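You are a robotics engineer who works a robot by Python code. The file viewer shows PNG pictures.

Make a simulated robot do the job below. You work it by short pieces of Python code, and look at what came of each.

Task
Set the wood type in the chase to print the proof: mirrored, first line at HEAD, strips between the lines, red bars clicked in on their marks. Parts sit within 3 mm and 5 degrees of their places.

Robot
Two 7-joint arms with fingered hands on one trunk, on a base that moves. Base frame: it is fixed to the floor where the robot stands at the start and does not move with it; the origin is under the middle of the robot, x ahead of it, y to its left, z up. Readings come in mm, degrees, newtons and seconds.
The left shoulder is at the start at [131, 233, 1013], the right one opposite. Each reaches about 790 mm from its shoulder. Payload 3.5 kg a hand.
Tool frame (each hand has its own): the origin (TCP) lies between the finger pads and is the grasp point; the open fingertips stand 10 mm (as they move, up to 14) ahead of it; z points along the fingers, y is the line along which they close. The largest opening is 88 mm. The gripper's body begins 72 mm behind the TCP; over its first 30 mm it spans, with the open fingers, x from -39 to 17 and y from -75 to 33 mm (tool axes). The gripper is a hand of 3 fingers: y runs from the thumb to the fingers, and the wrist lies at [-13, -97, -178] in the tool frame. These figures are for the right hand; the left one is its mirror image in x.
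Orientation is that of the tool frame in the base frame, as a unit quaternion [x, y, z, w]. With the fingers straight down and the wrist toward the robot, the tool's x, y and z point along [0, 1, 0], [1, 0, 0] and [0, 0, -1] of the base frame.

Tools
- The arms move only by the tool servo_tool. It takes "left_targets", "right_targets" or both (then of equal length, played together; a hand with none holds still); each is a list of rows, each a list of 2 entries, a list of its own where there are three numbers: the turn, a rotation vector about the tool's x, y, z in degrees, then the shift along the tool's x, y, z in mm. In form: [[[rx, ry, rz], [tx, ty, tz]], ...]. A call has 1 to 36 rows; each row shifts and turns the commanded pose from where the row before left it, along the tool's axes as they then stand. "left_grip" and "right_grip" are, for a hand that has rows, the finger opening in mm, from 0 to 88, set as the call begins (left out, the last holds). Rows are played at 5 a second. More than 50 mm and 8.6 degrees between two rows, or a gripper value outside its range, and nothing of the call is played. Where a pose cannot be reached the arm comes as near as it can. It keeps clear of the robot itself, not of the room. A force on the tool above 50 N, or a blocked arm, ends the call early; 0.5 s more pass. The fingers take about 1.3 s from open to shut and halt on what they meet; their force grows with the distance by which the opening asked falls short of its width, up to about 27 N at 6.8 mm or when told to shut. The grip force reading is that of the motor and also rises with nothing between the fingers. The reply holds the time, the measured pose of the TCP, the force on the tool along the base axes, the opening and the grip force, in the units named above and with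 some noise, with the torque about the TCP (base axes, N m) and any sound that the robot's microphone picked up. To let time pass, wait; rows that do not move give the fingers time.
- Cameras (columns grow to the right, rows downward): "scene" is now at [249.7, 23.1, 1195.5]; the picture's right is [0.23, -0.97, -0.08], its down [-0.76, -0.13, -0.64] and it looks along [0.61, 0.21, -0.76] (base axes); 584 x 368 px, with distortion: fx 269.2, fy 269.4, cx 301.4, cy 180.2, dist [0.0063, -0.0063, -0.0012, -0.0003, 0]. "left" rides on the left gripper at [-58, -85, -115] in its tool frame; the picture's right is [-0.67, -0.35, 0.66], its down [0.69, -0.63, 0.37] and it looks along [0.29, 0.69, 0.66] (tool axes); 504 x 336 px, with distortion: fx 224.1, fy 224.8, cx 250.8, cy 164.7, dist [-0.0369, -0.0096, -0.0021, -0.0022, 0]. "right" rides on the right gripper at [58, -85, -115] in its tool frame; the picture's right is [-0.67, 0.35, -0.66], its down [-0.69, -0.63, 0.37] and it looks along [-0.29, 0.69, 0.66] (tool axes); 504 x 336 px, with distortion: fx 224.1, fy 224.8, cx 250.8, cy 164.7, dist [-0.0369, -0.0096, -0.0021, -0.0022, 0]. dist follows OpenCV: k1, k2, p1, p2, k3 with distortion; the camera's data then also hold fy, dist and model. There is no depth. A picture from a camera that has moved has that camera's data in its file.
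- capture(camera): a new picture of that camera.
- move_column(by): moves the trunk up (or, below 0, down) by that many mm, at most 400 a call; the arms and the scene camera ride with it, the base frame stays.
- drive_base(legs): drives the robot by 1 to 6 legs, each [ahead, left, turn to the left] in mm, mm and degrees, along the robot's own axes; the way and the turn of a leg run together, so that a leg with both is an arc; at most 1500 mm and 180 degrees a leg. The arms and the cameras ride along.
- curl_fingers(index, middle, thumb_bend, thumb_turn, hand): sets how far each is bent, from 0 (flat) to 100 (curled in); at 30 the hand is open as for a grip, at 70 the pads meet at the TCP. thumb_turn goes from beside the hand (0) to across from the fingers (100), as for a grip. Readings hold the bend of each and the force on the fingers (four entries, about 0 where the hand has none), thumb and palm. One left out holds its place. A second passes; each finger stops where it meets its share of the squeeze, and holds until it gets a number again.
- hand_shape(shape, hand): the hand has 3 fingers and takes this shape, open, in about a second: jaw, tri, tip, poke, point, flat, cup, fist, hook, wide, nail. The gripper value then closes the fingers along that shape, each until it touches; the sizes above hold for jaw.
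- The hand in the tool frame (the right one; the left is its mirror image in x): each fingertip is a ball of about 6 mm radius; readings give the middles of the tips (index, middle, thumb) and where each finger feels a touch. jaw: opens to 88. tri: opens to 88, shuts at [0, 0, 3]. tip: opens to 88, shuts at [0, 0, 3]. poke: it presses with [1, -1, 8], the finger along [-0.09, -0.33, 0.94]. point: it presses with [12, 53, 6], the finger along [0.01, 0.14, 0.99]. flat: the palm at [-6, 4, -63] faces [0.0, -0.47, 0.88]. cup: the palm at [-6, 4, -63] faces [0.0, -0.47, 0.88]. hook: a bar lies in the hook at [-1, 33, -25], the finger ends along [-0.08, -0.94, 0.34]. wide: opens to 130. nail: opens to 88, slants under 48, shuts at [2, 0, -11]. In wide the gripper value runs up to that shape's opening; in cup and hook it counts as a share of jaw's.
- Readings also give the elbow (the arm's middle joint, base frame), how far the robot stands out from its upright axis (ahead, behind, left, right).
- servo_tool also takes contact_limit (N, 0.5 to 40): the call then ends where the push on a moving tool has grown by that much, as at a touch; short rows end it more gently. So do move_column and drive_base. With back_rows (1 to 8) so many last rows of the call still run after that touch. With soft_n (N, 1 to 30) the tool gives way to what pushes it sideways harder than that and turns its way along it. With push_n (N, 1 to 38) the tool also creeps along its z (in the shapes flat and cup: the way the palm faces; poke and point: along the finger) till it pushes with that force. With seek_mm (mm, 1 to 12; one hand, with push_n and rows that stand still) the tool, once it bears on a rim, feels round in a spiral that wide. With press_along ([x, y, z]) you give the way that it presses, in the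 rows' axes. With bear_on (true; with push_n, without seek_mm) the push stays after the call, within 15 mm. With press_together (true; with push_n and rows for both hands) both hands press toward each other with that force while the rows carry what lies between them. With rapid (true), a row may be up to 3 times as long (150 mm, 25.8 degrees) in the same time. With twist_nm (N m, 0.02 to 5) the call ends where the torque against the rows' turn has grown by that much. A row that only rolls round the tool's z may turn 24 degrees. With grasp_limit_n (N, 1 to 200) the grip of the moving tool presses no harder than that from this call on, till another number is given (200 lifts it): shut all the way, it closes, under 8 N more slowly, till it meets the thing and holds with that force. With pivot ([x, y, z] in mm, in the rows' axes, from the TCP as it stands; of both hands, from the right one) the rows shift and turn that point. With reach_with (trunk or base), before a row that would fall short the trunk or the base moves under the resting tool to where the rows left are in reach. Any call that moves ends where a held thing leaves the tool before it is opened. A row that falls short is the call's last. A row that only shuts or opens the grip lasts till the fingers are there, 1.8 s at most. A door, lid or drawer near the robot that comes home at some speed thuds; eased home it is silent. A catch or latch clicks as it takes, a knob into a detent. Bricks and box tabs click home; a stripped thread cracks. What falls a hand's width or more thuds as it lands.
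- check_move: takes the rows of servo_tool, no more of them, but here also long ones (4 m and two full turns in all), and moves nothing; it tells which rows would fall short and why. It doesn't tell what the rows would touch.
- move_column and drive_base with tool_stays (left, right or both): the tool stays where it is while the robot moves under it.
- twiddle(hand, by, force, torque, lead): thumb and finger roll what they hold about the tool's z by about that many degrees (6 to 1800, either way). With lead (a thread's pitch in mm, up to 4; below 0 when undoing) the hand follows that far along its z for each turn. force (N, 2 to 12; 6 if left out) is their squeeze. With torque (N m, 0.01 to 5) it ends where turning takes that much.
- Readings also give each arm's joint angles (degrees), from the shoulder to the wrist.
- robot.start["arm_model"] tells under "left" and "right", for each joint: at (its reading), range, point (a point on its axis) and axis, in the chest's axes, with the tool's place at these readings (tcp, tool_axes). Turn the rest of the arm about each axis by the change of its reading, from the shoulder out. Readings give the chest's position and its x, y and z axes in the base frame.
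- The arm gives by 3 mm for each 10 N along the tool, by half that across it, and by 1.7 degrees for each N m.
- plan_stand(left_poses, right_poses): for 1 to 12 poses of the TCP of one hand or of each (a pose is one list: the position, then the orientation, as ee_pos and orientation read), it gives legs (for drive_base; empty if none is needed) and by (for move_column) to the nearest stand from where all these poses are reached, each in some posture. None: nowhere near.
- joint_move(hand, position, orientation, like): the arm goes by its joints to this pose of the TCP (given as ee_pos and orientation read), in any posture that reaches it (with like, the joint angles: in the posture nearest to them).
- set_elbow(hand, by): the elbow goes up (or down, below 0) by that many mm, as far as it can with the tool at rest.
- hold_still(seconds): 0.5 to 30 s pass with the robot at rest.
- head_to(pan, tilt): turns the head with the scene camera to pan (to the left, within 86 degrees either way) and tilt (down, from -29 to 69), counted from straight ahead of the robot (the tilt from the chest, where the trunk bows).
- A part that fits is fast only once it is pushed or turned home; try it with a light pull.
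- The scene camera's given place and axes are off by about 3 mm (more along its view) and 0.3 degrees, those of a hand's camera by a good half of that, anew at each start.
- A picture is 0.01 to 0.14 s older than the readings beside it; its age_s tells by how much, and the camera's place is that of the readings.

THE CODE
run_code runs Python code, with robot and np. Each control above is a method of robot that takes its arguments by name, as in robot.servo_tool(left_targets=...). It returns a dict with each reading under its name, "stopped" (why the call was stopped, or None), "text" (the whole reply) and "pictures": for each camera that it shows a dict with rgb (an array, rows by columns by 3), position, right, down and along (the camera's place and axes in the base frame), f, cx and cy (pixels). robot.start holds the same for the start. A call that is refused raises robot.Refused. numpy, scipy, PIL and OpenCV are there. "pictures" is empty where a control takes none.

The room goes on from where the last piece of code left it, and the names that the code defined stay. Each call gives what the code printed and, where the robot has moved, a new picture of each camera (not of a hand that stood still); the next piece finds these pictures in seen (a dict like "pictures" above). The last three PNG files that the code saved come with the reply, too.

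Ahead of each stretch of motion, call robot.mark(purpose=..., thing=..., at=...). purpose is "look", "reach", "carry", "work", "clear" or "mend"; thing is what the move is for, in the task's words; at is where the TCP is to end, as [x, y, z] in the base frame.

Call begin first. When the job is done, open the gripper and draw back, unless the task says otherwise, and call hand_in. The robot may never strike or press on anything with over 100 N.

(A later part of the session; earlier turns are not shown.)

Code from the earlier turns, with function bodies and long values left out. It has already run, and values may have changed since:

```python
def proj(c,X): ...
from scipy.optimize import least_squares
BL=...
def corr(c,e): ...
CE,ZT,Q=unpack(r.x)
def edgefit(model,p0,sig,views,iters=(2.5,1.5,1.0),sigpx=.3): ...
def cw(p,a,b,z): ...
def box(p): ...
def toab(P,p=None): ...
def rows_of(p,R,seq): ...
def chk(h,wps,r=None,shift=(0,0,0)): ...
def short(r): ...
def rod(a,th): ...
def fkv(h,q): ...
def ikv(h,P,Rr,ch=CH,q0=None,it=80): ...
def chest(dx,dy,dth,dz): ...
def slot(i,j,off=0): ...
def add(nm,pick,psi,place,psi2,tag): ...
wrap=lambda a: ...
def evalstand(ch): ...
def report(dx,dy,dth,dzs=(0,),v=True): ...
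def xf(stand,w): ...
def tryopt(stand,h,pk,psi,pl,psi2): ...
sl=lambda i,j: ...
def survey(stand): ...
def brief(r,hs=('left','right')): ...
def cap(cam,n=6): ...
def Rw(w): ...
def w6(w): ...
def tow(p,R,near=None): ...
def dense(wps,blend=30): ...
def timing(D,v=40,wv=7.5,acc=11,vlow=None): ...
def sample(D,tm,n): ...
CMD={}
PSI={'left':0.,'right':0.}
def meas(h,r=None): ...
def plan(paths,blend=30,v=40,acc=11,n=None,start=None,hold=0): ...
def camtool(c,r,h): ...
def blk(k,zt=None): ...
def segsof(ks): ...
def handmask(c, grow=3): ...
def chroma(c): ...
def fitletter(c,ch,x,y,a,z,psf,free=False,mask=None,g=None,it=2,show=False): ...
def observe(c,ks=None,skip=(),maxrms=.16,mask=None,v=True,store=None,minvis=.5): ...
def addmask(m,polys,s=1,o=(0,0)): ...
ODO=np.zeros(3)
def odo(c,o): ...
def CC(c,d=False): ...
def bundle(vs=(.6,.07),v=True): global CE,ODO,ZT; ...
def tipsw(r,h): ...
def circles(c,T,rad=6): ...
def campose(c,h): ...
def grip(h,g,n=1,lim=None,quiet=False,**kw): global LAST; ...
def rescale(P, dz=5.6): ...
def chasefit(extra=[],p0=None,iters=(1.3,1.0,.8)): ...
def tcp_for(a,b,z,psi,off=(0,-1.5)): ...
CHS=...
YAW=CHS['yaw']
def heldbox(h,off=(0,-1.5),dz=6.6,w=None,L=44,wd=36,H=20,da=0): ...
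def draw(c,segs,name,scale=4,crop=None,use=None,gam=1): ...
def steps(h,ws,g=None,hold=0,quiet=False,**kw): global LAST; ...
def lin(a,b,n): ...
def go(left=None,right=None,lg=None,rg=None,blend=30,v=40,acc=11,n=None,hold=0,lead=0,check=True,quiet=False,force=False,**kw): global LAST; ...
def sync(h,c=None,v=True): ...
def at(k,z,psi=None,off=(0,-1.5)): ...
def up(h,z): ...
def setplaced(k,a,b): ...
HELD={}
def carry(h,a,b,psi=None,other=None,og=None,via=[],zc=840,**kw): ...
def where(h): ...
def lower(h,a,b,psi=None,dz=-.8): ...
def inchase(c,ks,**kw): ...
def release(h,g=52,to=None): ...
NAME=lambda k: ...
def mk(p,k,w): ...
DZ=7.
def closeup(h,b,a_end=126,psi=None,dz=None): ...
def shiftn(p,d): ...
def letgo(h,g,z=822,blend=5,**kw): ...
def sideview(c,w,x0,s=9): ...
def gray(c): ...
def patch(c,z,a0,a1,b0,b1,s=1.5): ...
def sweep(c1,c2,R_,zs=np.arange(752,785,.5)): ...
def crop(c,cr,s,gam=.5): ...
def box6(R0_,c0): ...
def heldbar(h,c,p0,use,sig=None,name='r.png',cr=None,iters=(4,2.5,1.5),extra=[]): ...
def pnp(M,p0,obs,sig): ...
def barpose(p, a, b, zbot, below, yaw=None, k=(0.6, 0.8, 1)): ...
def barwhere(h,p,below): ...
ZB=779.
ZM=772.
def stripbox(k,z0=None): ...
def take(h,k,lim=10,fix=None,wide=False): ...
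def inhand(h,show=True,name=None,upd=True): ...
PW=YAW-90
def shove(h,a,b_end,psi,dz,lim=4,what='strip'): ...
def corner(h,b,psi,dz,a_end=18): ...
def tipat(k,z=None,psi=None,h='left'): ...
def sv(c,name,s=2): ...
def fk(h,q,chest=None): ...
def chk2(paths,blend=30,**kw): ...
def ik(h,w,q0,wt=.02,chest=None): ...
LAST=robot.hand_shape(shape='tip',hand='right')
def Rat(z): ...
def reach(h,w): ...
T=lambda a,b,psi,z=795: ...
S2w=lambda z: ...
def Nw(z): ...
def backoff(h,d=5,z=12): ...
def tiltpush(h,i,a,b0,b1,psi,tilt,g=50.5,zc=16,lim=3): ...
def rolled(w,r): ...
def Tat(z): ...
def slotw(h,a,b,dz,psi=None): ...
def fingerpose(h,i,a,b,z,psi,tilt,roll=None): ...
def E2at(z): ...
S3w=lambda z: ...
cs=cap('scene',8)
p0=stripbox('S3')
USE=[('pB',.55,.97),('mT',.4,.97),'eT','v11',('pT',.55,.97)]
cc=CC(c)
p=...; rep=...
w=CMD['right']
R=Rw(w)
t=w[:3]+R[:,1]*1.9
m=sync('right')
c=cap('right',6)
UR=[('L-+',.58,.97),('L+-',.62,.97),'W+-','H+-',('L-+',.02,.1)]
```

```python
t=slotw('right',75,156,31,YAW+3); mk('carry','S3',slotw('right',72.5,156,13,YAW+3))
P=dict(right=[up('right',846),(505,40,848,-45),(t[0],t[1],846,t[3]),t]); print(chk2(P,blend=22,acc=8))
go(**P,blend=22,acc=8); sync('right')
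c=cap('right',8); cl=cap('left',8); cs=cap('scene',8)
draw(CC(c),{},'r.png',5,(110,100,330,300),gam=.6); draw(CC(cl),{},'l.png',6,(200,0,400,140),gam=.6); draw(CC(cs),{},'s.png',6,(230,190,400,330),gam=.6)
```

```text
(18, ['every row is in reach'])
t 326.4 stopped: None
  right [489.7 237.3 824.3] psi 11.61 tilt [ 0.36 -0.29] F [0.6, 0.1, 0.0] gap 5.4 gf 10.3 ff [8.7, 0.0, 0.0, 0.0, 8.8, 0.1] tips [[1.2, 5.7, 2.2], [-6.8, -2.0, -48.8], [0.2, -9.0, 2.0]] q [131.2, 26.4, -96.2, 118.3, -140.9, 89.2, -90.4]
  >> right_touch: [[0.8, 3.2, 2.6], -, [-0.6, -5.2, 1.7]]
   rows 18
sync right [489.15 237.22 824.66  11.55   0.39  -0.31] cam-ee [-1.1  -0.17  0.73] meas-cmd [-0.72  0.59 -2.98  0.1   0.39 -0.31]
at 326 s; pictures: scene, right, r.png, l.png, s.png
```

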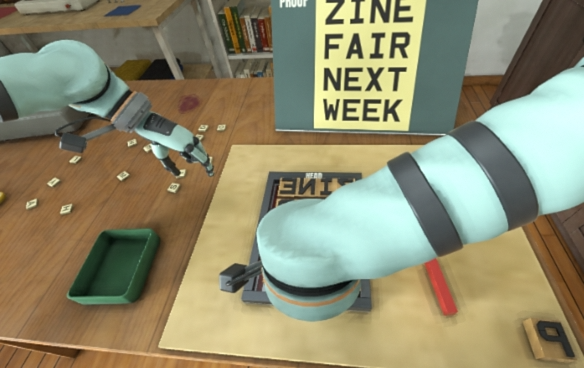

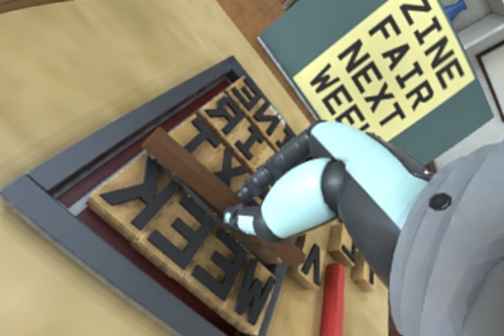

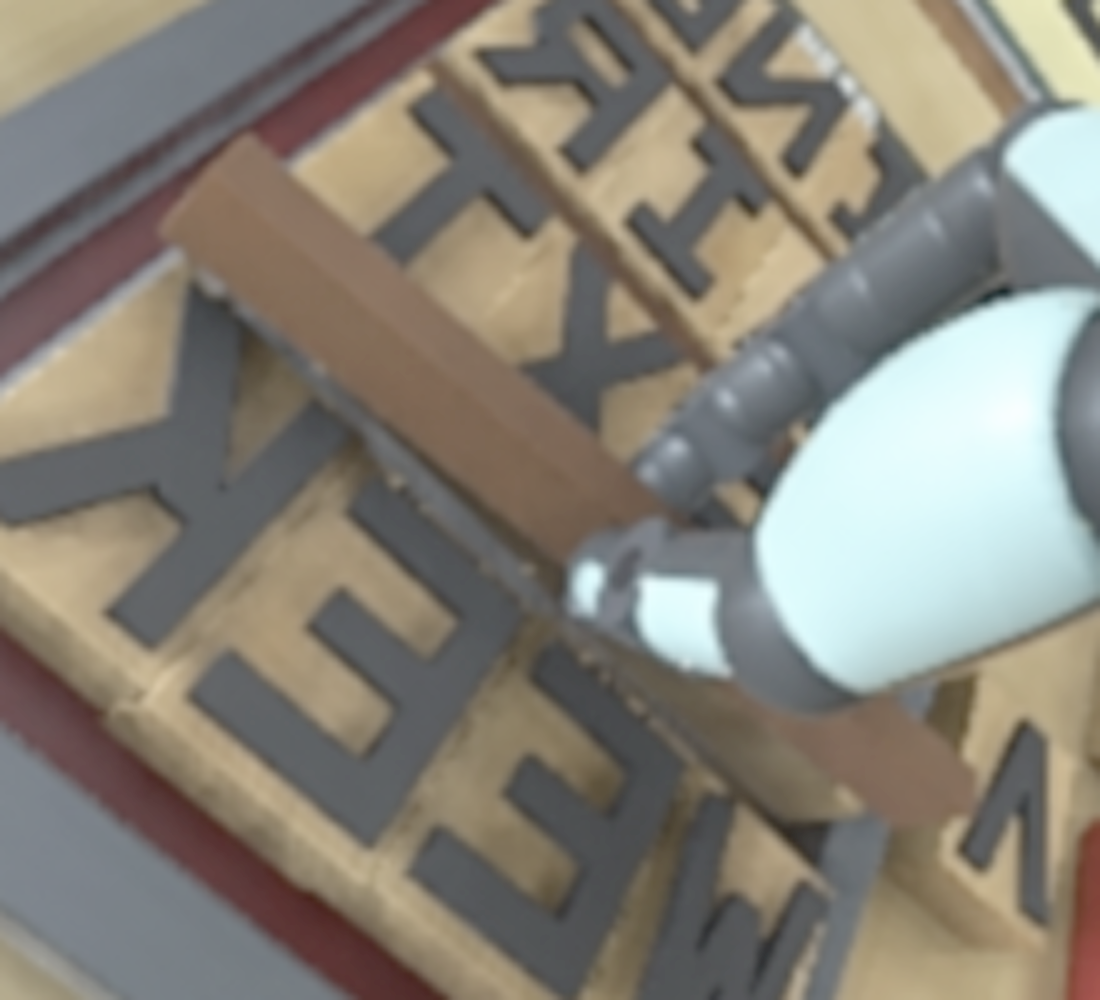

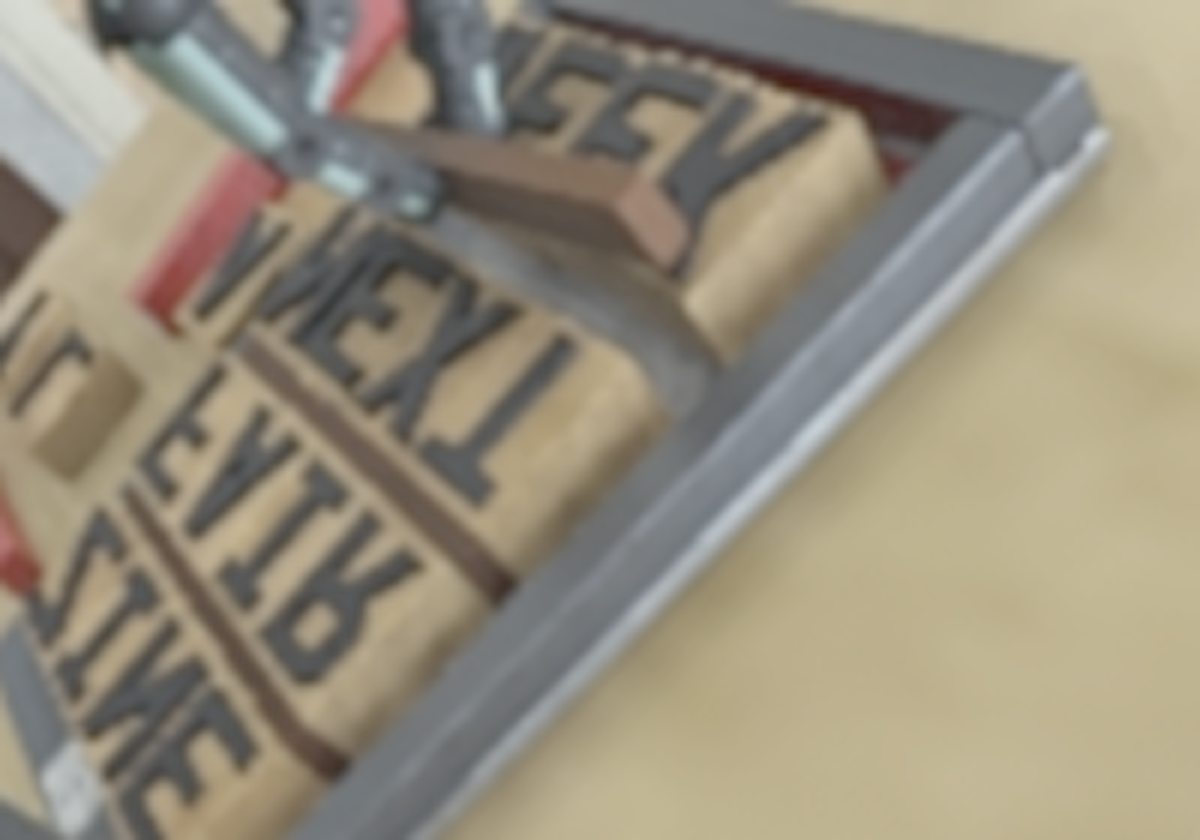

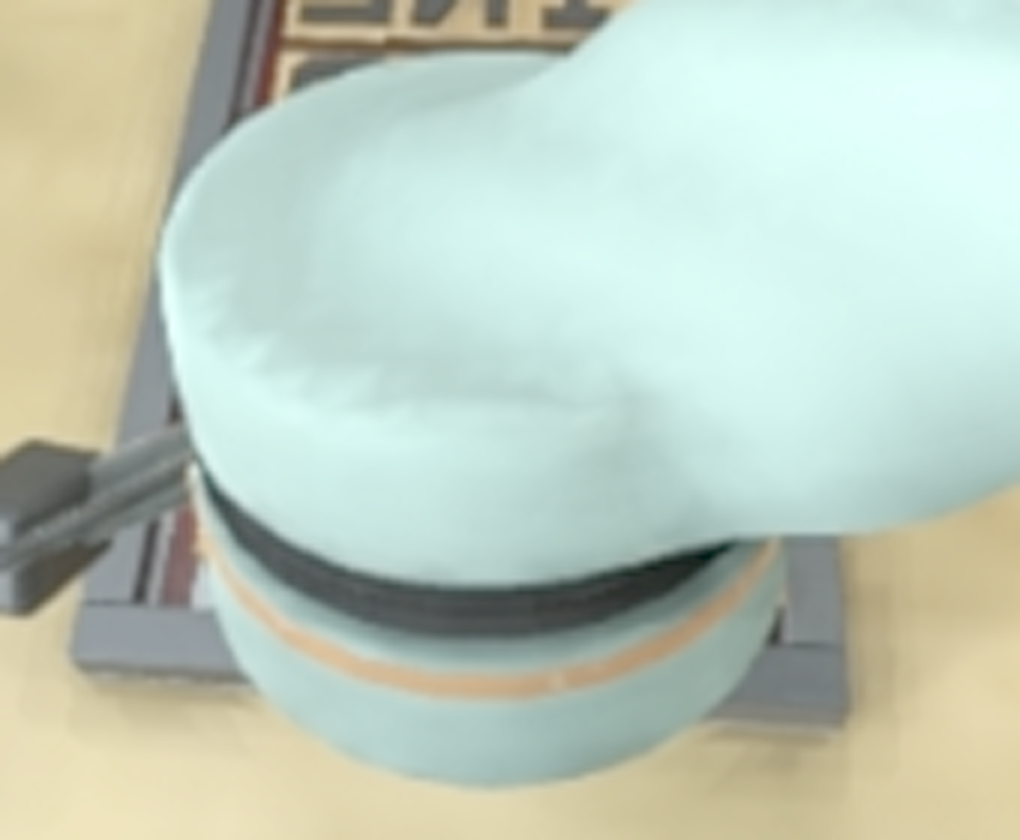

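```python
LET=['Z','I1','N1','E1','F','A','I2','R','N2','E4','X','T','W','E3','E2','K']
def viewfix(c,keys=LET,maxrms=.2):
    o=observe(c,keys,v=False,maxrms=maxrms,minvis=.9); Q=np.array([[BL[k][0],BL[k][1],ZT+DZ] for _,k,*_ in o]); uv=np.array([x[2] for x in o]); sg=np.array([x[4] for x in o])
    if not len(o): print('no letters'); c['d']=np.zeros(6); return CC(c,1)
    def res(d): return np.r_[((proj(corr(odo(c,ODO),CE[c['name']]+d),Q)-uv)/sg[:,None]).ravel(),d/np.array([1,1,1,.1,.1,.1])]
    r=least_squares(res,np.zeros(6),loss='soft_l1'); c['d']=r.x; print(c['name'],[x[1] for x in o],r.x.round(2),'rms',np.sqrt(np.mean(r.fun[:-6]**2)).round(2)); return CC(c,1)
ccr=viewfix(c); ccl=viewfix(cl)
Pc,Rc=campose(c,'right'); Pc=Pc+ccr['position']-CC(c)['position']; M=box6(Rc,Pc)
obs=[(ccr,'L+-',1,(159.8,126.2)),(ccr,'L-+',1,(141.6,145.6)),(ccr,'L+-',0,(304.6,254.6)),(ccr,'L--',0,(302.6,262)),(ccr,'L-+',0,(289,265.2)),(ccl,'L+-',1,(301.6,33.9)),(ccl,'L--',1,(307.1,28.8)),(ccl,'L++',1,(309.9,44.3)),(ccl,'L-+',1,(315.4,38.3))]
ph=pnp(M,dict(x=0,y=-1,z=7,rx=0,ry=0,rz=0,L=144,w=8,h=16),obs,dict(L=.05,w=.05,h=.5)); print({k:round(float(v),2) for k,v in ph.items()})
ph,rep=edgefit(M,ph,dict(L=.05,w=.05,h=.3,rx=5,y=1,z=3),[(ccr,[('L-+',.6,.95),('L+-',.6,.95),('L-+',.03,.2),('L+-',.02,.1),'W+-','W--','H--']),(ccl,['W+-','H++','H+-',('L++',.62,.97),('L--',.6,.97),('L+-',.62,.97)])],iters=(1.5,1.2),sigpx=.5)
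print({k:round(float(v),2) for k,v in ph.items()},rep)
draw(ccr,M(ph),'r.png',5,(110,100,330,300),gam=.6); draw(ccl,M(ph),'l.png',10,(240,0,340,70),gam=.6)
print('ends a,b,z',[np.r_[toab(P),P[2]-ZB].round(1).tolist() for P in(M.o-M.R[:,0]*72,M.o+M.R[:,0]*72)],tow(M.o,M.R,near=8)[3:]-[YAW,0,0])
```

```text
right ['I1', 'N1', 'E1', 'I2', 'R', 'T', 'W', 'E3', 'E2', 'K'] [ 0.8  -0.26  0.1   0.    0.02  0.03] rms 0.24
left ['Z', 'I1', 'N1', 'E1', 'F', 'A', 'I2', 'R', 'E4', 'X', 'T'] [-0.6   0.27  0.37  0.01  0.04 -0.05] rms 0.88
{'x': -0.02, 'y': -0.97, 'z': 7.24, 'rx': 2.71, 'ry': 0.14, 'rz': -2.63, 'L': 144.0, 'w': 7.99, 'h': 15.65}
{'x': 0.15, 'y': -1.19, 'z': 6.88, 'rx': 3.14, 'ry': -0.04, 'rz': -2.85, 'L': 144.0, 'w': 8.0, 'h': 15.94} ['0:L-+ n10 +0.12/0.20', '0:L+- n14 +0.10/0.24', '0:L-+ n3 -0.09/0.17', '0:L+- n2 -0.06/0.30', '0:W+- n2 +0.19/0.20', '0:W-- n2 -0.03/0.21', '0:H-- n2 +0.03/0.07', '1:W+- n2 -0.51/0.40', '1:H++ n2 -0.08/0.21', '1:H+- n1 -0.47/0.00', '1:L++ n3 -0.28/0.05', '1:L-- n3 +0.35/0.32', '1:L+- n4 -0.14/0.06']
ends a,b,z [[3.8, 150.4, 40.0], [147.0, 165.3, 39.4]] [ 5.94658287  3.5469698  -0.24487039]
at 326 s; pictures: r.png, l.png
```

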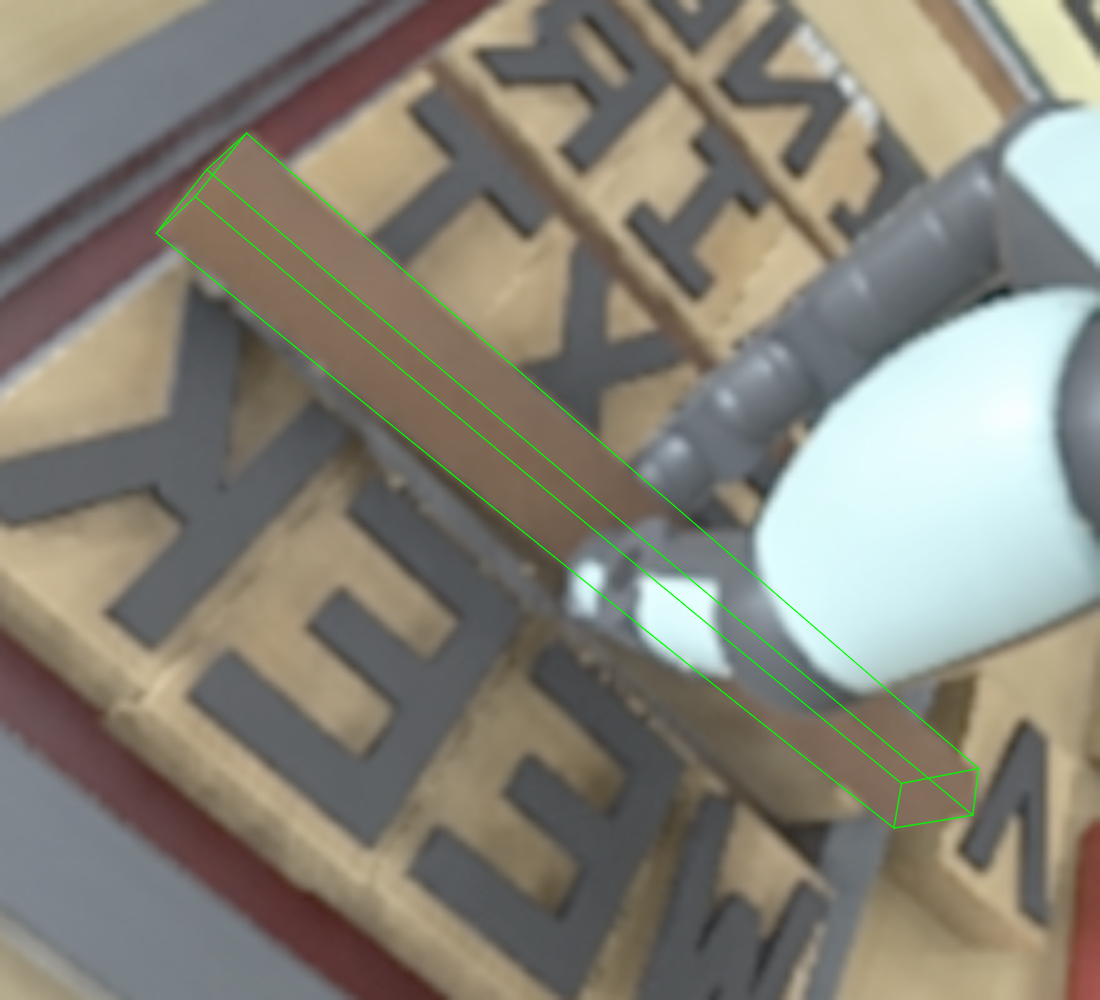

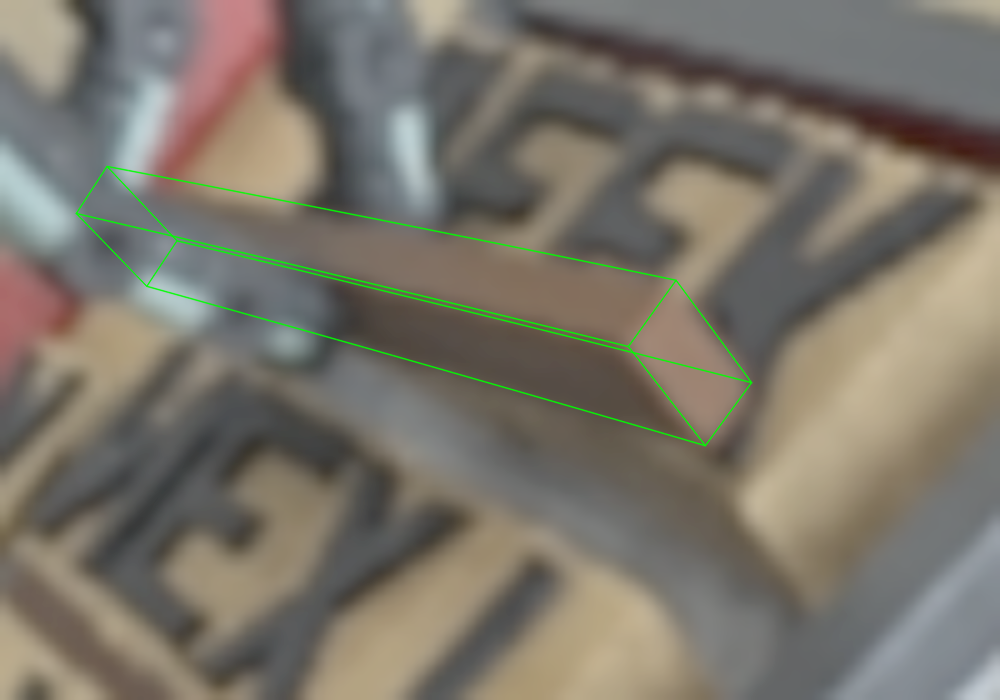

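```python
def fitstrip(ph,show=True):
    global c,cl,ccr,ccl
    c=cap('right',8); cl=cap('left',8); ccr=viewfix(c); ccl=viewfix(cl)
    Pc,Rc=campose(c,'right'); Pc=Pc+ccr['position']-CC(c)['position']; M=box6(Rc,Pc); M(ph)
    print('ends a,b,z',[np.r_[toab(P),P[2]-ZB].round(1).tolist() for P in(M.o-M.R[:,0]*72,M.o+M.R[:,0]*72)],(tow(M.o,M.R,near=8)[3:]-[YAW,0,0]).round(1))
    draw(ccr,M(ph),'r.png',5,(110,100,330,300),gam=.6); draw(ccl,M(ph),'l.png',10,(245,0,345,80),gam=.6); return M
m=CMD['right']; m[:3]=(m[:3]+Pc)/2
A=barpose(ph,73.7,155.9,ZB+27,10,k=(.9,1,1)); B=barpose(ph,73.7,155.9,ZB+15,10,k=(.9,1,1)); print(A.round(1),B.round(1))
r=go(right=[A,B],blend=2,v=8,acc=3,check=False,contact_limit=2); sync('right')
M=fitstrip(ph)
```

```text
[491.  235.3 822.9   5.6  -2.8   0.1] [491.  235.3 810.9   5.6  -2.8   0.1]
t 327.7 stopped: None
  right [491.4 234.3 811.3] psi 5.92 tilt [-3.25 -0.01] F [0.1, 0.0, -0.1] gap 5.3 gf 10.4 ff [9.0, 0.0, 0.0, 0.1, 8.8, 0.1] tips [[1.2, 5.7, 2.2], [-6.8, -2.0, -48.8], [0.2, -9.0, 2.0]] q [131.6, 23.3, -98.2, 118.5, -145.8, 94.8, -83.9]
  >> right_touch: [[1.6, 3.5, 2.5], -, [-0.4, -5.0, 2.1]]
   rows 4
sync right [491.93 235.38 811.67   5.87  -3.16   0.01] cam-ee [1.06 2.16 0.75] meas-cmd [ 0.91  0.1   0.75  0.27 -0.34 -0.09]
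right ['I1', 'N1', 'E1', 'I2', 'R', 'T', 'W', 'E3', 'E2', 'K'] [ 0.67  0.72 -0.2  -0.03  0.02  0.  ] rms 0.24
left ['Z', 'I1', 'N1', 'E1', 'F', 'A', 'I2', 'R', 'E4', 'X', 'T', 'E2', 'K'] [-0.69  0.45  0.1   0.01  0.08 -0.09] rms 0.88
ends a,b,z [[1.8, 154.3, 26.5], [145.8, 155.0, 26.3]] [ 0.3 -0.  -0.1]
at 328 s; pictures: scene, right, r.png, l.png
```

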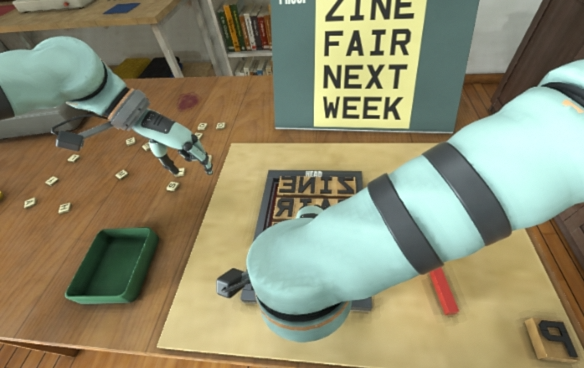

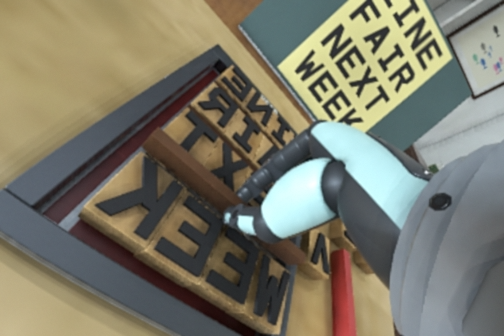

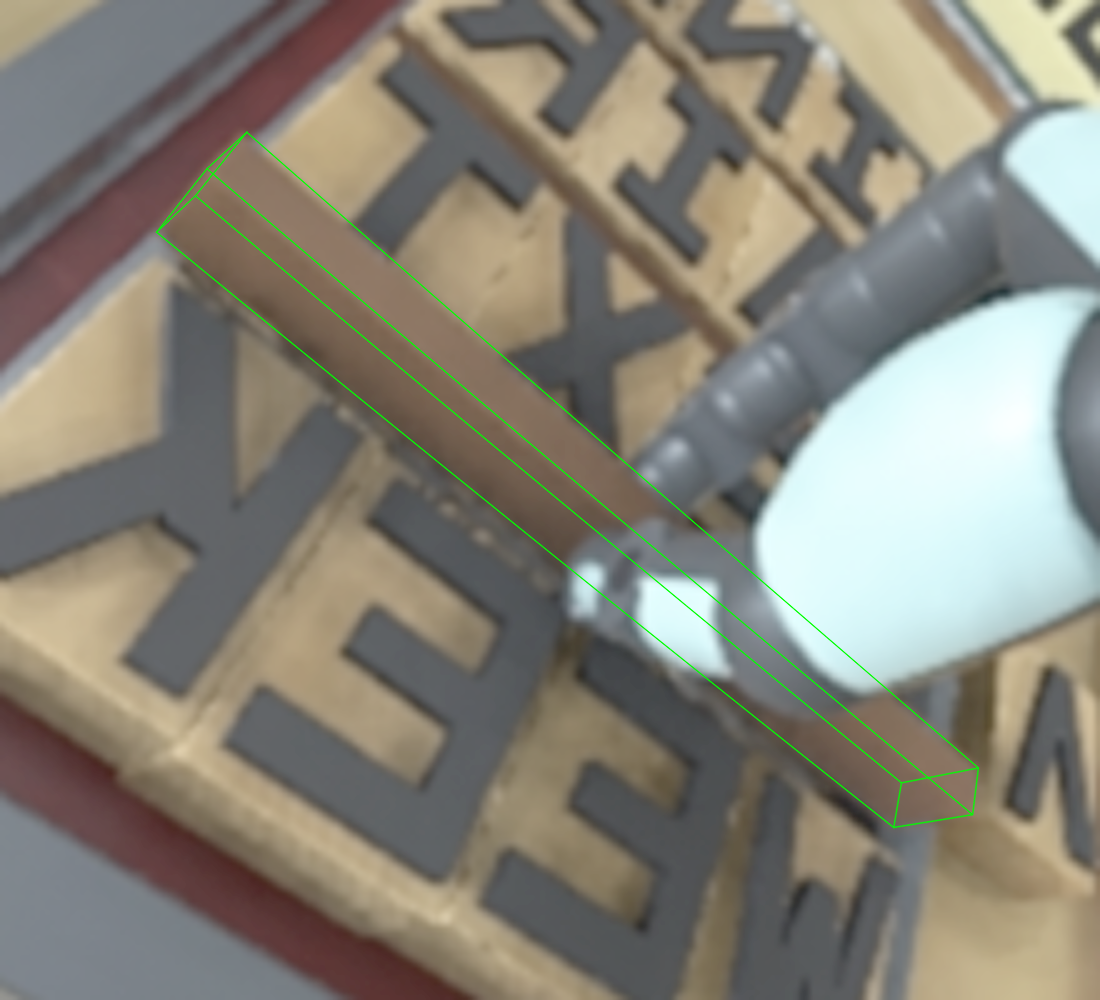

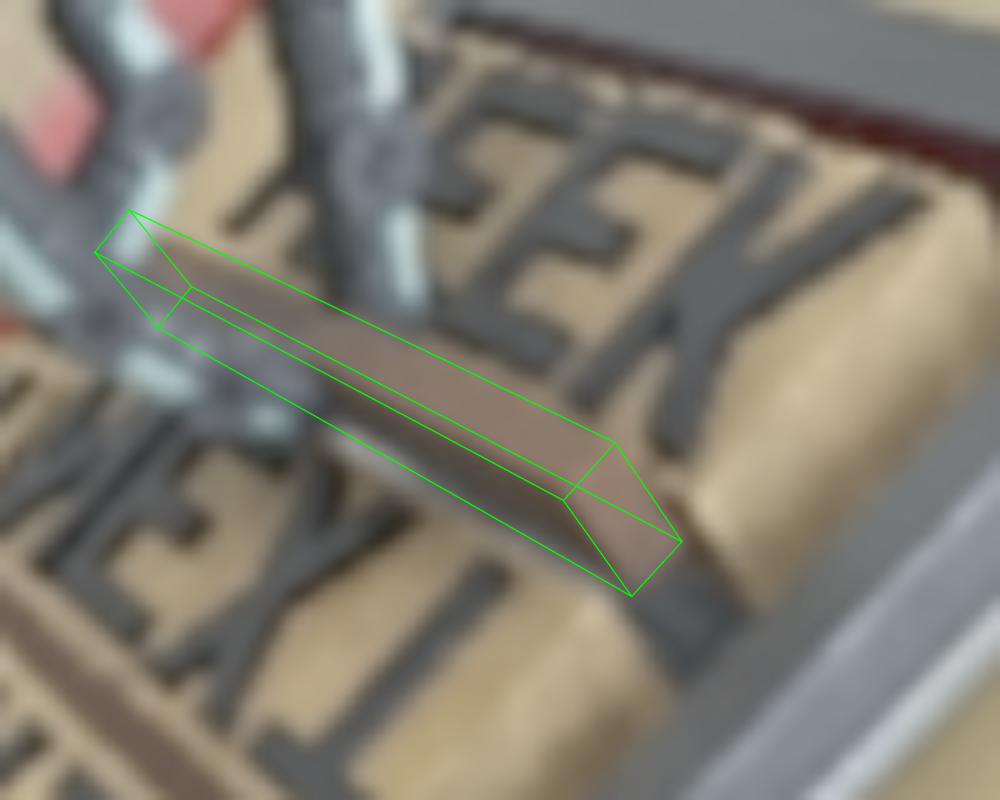

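```python
w=CMD['right'].copy(); w[:2]+=cw(CHS,0,.8,0)[:2]-cw(CHS,0,0,0)[:2]; w[2]-=2.3
steps('right',[w],hold=1); sync('right'); M=fitstrip(ph)
e=[toab(P) for P in(M.o-M.R[:,0]*72,M.o+M.R[:,0]*72)]
assert .5<e[0][0]<3.2 and all(153.6<x[1]<158 for x in e)
release('right',13.5); brief(LAST,['right'])
c=cap('right',8); cl=cap('left',8); ccr=viewfix(c); ccl=viewfix(cl); setplaced('S3',e[0][0]+72,(e[0][1]+e[1][1])/2)
draw(ccr,box(stripbox('S3',ZB+.3)),'r.png',5,(110,100,330,300),gam=.6); draw(ccl,box(stripbox('S3',ZB+.3)),'l.png',10,(245,0,345,80),gam=.6)
```

```text
t 328.3 stopped: None
  right [490.5 235.5 810. ] psi 6.00 tilt [-3.24 -0.01] F [0.3, -0.5, 1.8] gap 6.8 gf 9.8 ff [11.4, 0.0, 0.0, 0.0, 10.1, 0.1] tips [[1.2, 5.7, 2.2], [-6.8, -2.0, -48.8], [1.2, -8.8, 1.8]] q [131.5, 23.0, -98.4, 118.5, -146.0, 94.8, -83.6]
  >> right_touch: [[0.9, 3.8, 3.7], -, [0.6, -4.4, 1.4]]
sync right [490.83 235.18 810.42   5.91  -3.19  -0.02] cam-ee [ 0.66 -0.63  0.84] meas-cmd [-0.31 -0.08  1.04  0.04 -0.03 -0.03]
right ['I1', 'N1', 'E1', 'I2', 'R', 'T', 'W', 'E3', 'E2', 'K'] [-0.68 -0.17 -0.09 -0.02 -0.03  0.01] rms 0.75
left ['Z', 'I1', 'N1', 'E1', 'F', 'A', 'I2', 'R', 'E4', 'X', 'T', 'E2', 'K'] [-0.49  0.17  0.36 -0.    0.04 -0.09] rms 1.02
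ends a,b,z [[1.9, 155.5, 24.7], [145.9, 156.3, 24.4]] [ 0.3 -0.1 -0.1]
t 329.4 stopped: None
  right [490.3 235.2 809.8] psi 5.84 tilt [-3.01  0.09] F [-1.0, -0.7, 0.6] gap 12.0 gf 0.1 ff [2.5, 0.0, 0.0, 0.0, 0.8, 0.0] tips [[0.7, 7.1, 2.6], [-6.8, -2.0, -48.8], [1.4, -12.3, 2.3]] q [131.5, 23.1, -98.4, 118.6, -146.1, 94.8, -83.6]
  >> left_mean force: [-0.03, 0.16, -0.08]
  >> right_mean force: [-1.2, -0.16, 1.29]
  >> right_touch: [[3.3, 7.8, 7.2], -, [1.2, -10.7, 4.8]]
right ['I1', 'N1', 'E1', 'I2', 'R', 'X', 'T', 'W', 'E2', 'K'] [-0.59 -0.08  0.04 -0.   -0.02  0.  ] rms 3.08
left ['Z', 'I1', 'N1', 'E1', 'F', 'A', 'I2', 'R', 'E4', 'X', 'T', 'E2', 'K'] [-0.49  0.08  0.42 -0.01  0.05 -0.09] rms 2.82
at 330 s; pictures: scene, right, r.png, l.png
```

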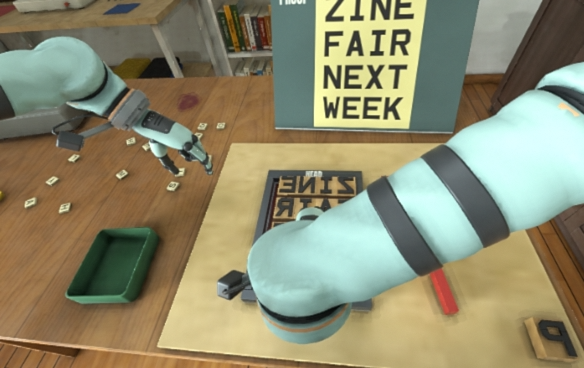

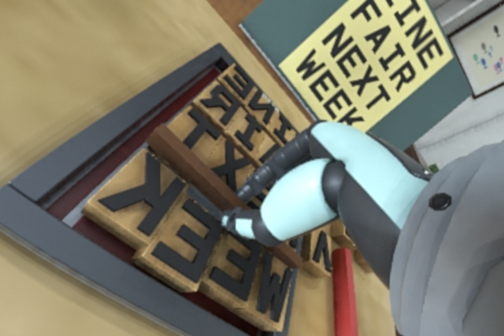

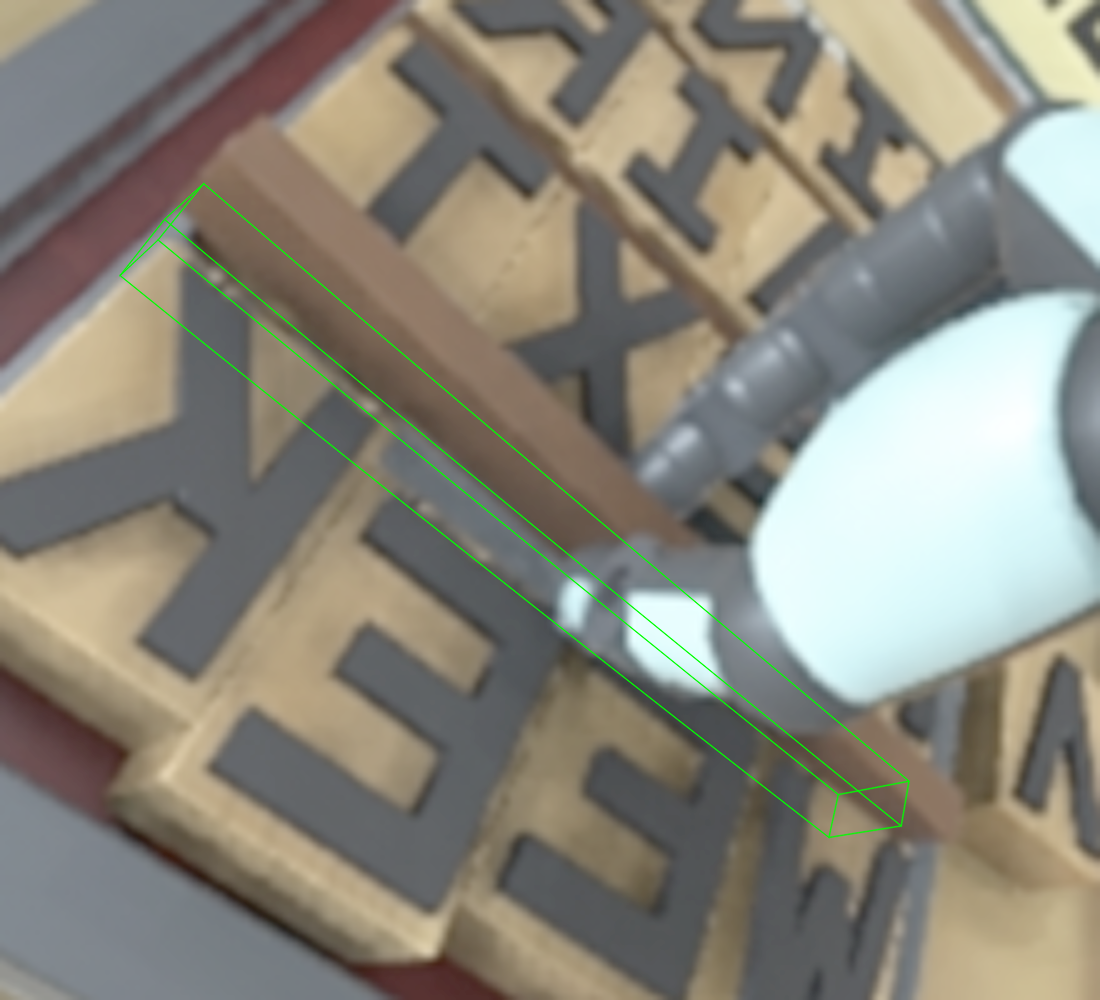

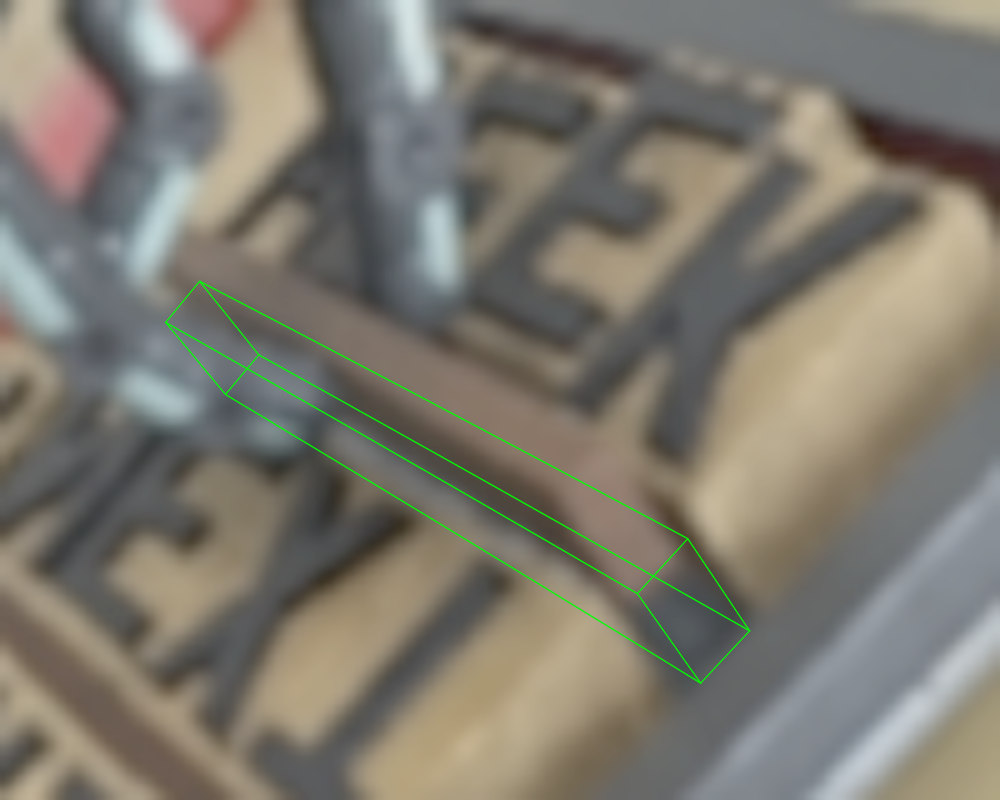

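```python
ccr=viewfix(c,[k for k in LET if k not in('E2','E3')]); ccl=viewfix(cl,[k for k in LET if k not in('E2','E3')])
Pc,Rc=campose(c,'right'); Pc=Pc+ccr['position']-CC(c)['position']; M=box6(Rc,Pc)
f=lambda x,y:(110+(x+.5)/5-.5,100+(y+.5)/5-.5); g=lambda x,y:(245+(x+.5)/10-.5,(y+.5)/10-.5)
obs=[(ccr,'L+-',1,f(268,115)),(ccr,'L-+',1,f(178,218)),(ccr,'L+-',0,f(962,795)),(ccr,'L--',0,f(955,835)),(ccl,'L+-',1,g(558,490)),(ccl,'L--',1,g(610,435)),(ccl,'L++',1,g(628,592)),(ccl,'L-+',1,g(675,535))]
p2=pnp(M,dict(ph),obs,dict(L=.05,w=.05,h=.1)); 
p2,rep=edgefit(M,p2,dict(L=.05,w=.05,h=.1,rx=5,y=1,z=3),[(ccr,[('L-+',.6,.95),('L+-',.6,.95),('L+-',.02,.1),'W+-','W--']),(ccl,['W+-','H++',('L++',.62,.97),('L--',.6,.9)])],iters=(1.5,1.2),sigpx=.5); M(p2)
print({k:round(float(v),2) for k,v in p2.items()},rep)
print('ends a,b,z',[np.r_[toab(P),P[2]-ZB].round(1).tolist() for P in(M.o-M.R[:,0]*72,M.o+M.R[:,0]*72)],(tow(M.o,M.R,near=8)[3:]-[YAW,0,0]).round(1))
draw(ccr,M(p2),'r.png',6,(130,110,320,290),gam=.6); draw(ccl,M(p2),'l.png',10,(245,0,345,80),gam=.6)
s={}; observe(c,['E2','E3','W','K'],store=s,maxrms=.3); print({k:toab(v).round(1) for k,v in s.items()})
```

```text
right ['I1', 'N1', 'E1', 'I2', 'R', 'X', 'T', 'W', 'K'] [-0.64 -0.   -0.13  0.01 -0.02  0.01] rms 0.36
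left ['Z', 'I1', 'N1', 'E1', 'F', 'A', 'I2', 'R', 'E4', 'X', 'T', 'K'] [-0.58  0.2   0.1  -0.01  0.07 -0.1 ] rms 0.86
{'x': 0.8, 'y': -1.69, 'z': 6.58, 'rx': -1.73, 'ry': 1.55, 'rz': -0.59, 'L': 144.0, 'w': 7.99, 'h': 15.93} ['0:L-+ n10 +0.04/0.30', '0:L+- n15 +0.01/0.28', '0:L+- n2 +0.09/0.45', '0:W+- n2 +0.04/0.22', '0:W-- n2 -0.08/0.65', '1:W+- n1 -0.13/0.00', '1:H++ n1 -0.17/0.00', '1:L++ n4 -0.03/0.34', '1:L-- n3 +0.02/0.38']
ends a,b,z [[2.3, 159.2, 22.8], [146.1, 154.6, 26.5]] [-1.9 -4.9  1.5]
E2:[-4.8, -1.4, -0.0] 0.12 | E3:[0.4, -0.8, -0.7] 0.51 BAD | W:[0.7, -0.9, 0.4] 0.15 | K:[0.4, -0.4, -0.3] 0.09 | 
{'E2': array([ 89.1, 190.4]), 'W': array([ 16.6, 184.9]), 'K': array([125.1, 184.1])}
at 330 s; pictures: r.png, l.png
```

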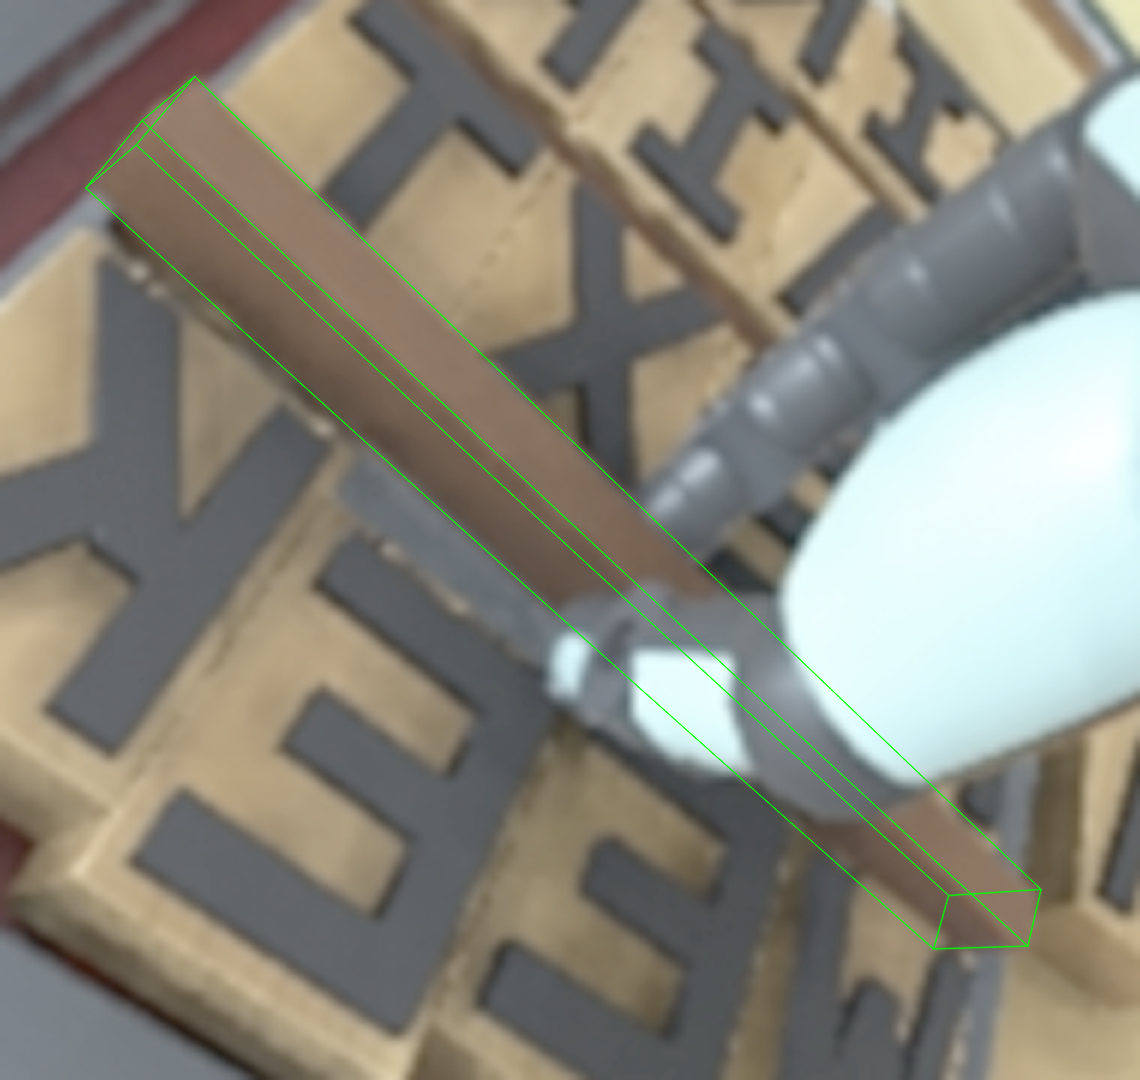

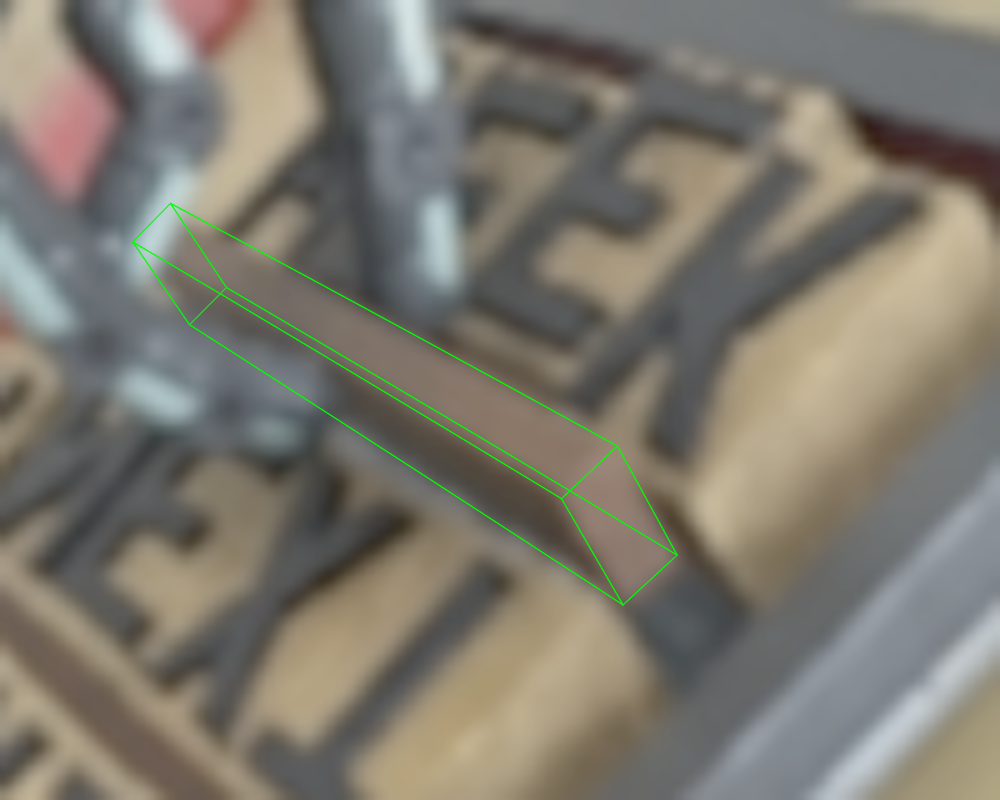

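```python
sync('right'); w=CMD['right'].copy(); mk('clear','S3',(w[0],w[1],w[2]+3))
steps('right',[w+[0,0,z,0,0,0] for z in(.8,1.6,2.4,3.2)],hold=2)
c=cap('right',8); cl=cap('left',8); KK=[k for k in LET if k not in('E2','E3')]; ccr=viewfix(c,KK); ccl=viewfix(cl,KK)
draw(ccr,box(stripbox('S3',ZB+.3)),'r.png',5,(110,100,330,300),gam=.6); draw(ccl,box(stripbox('S3',ZB+.3)),'l.png',10,(245,0,345,80),gam=.6)
```

```text
sync right [490.55 234.9  810.24   5.91  -3.17  -0.01] cam-ee [ 0.51 -0.6   0.88] meas-cmd [-0.28 -0.29 -0.18  0.    0.03  0.02]
t 331.1 stopped: None
  right [490.1 236.3 811.1] psi 5.84 tilt [-3.01  0.09] F [0.3, -0.6, 0.1] gap 11.9 gf 0.1 ff [0.0, 0.1, 0.0, 0.0, 0.0, 0.0] tips [[0.3, 11.9, 3.0], [-7.0, -3.0, -41.1], [0.8, -13.5, 2.7]] q [131.7, 23.2, -98.2, 118.5, -145.8, 94.8, -83.8]
  >> left_mean force: [-0.54, -0.29, 0.35]
  >> right_mean force: [0.12, 0.11, -0.22]
right ['I1', 'N1', 'E1', 'I2', 'R', 'X', 'T', 'W', 'K'] [-0.07  0.14 -0.57  0.01  0.05  0.06] rms 0.38
left ['Z', 'I1', 'N1', 'E1', 'F', 'A', 'I2', 'R', 'X', 'T', 'K'] [-0.65  0.31  0.19  0.01  0.07 -0.07] rms 0.94
at 331 s; pictures: scene, r.png, l.png
```

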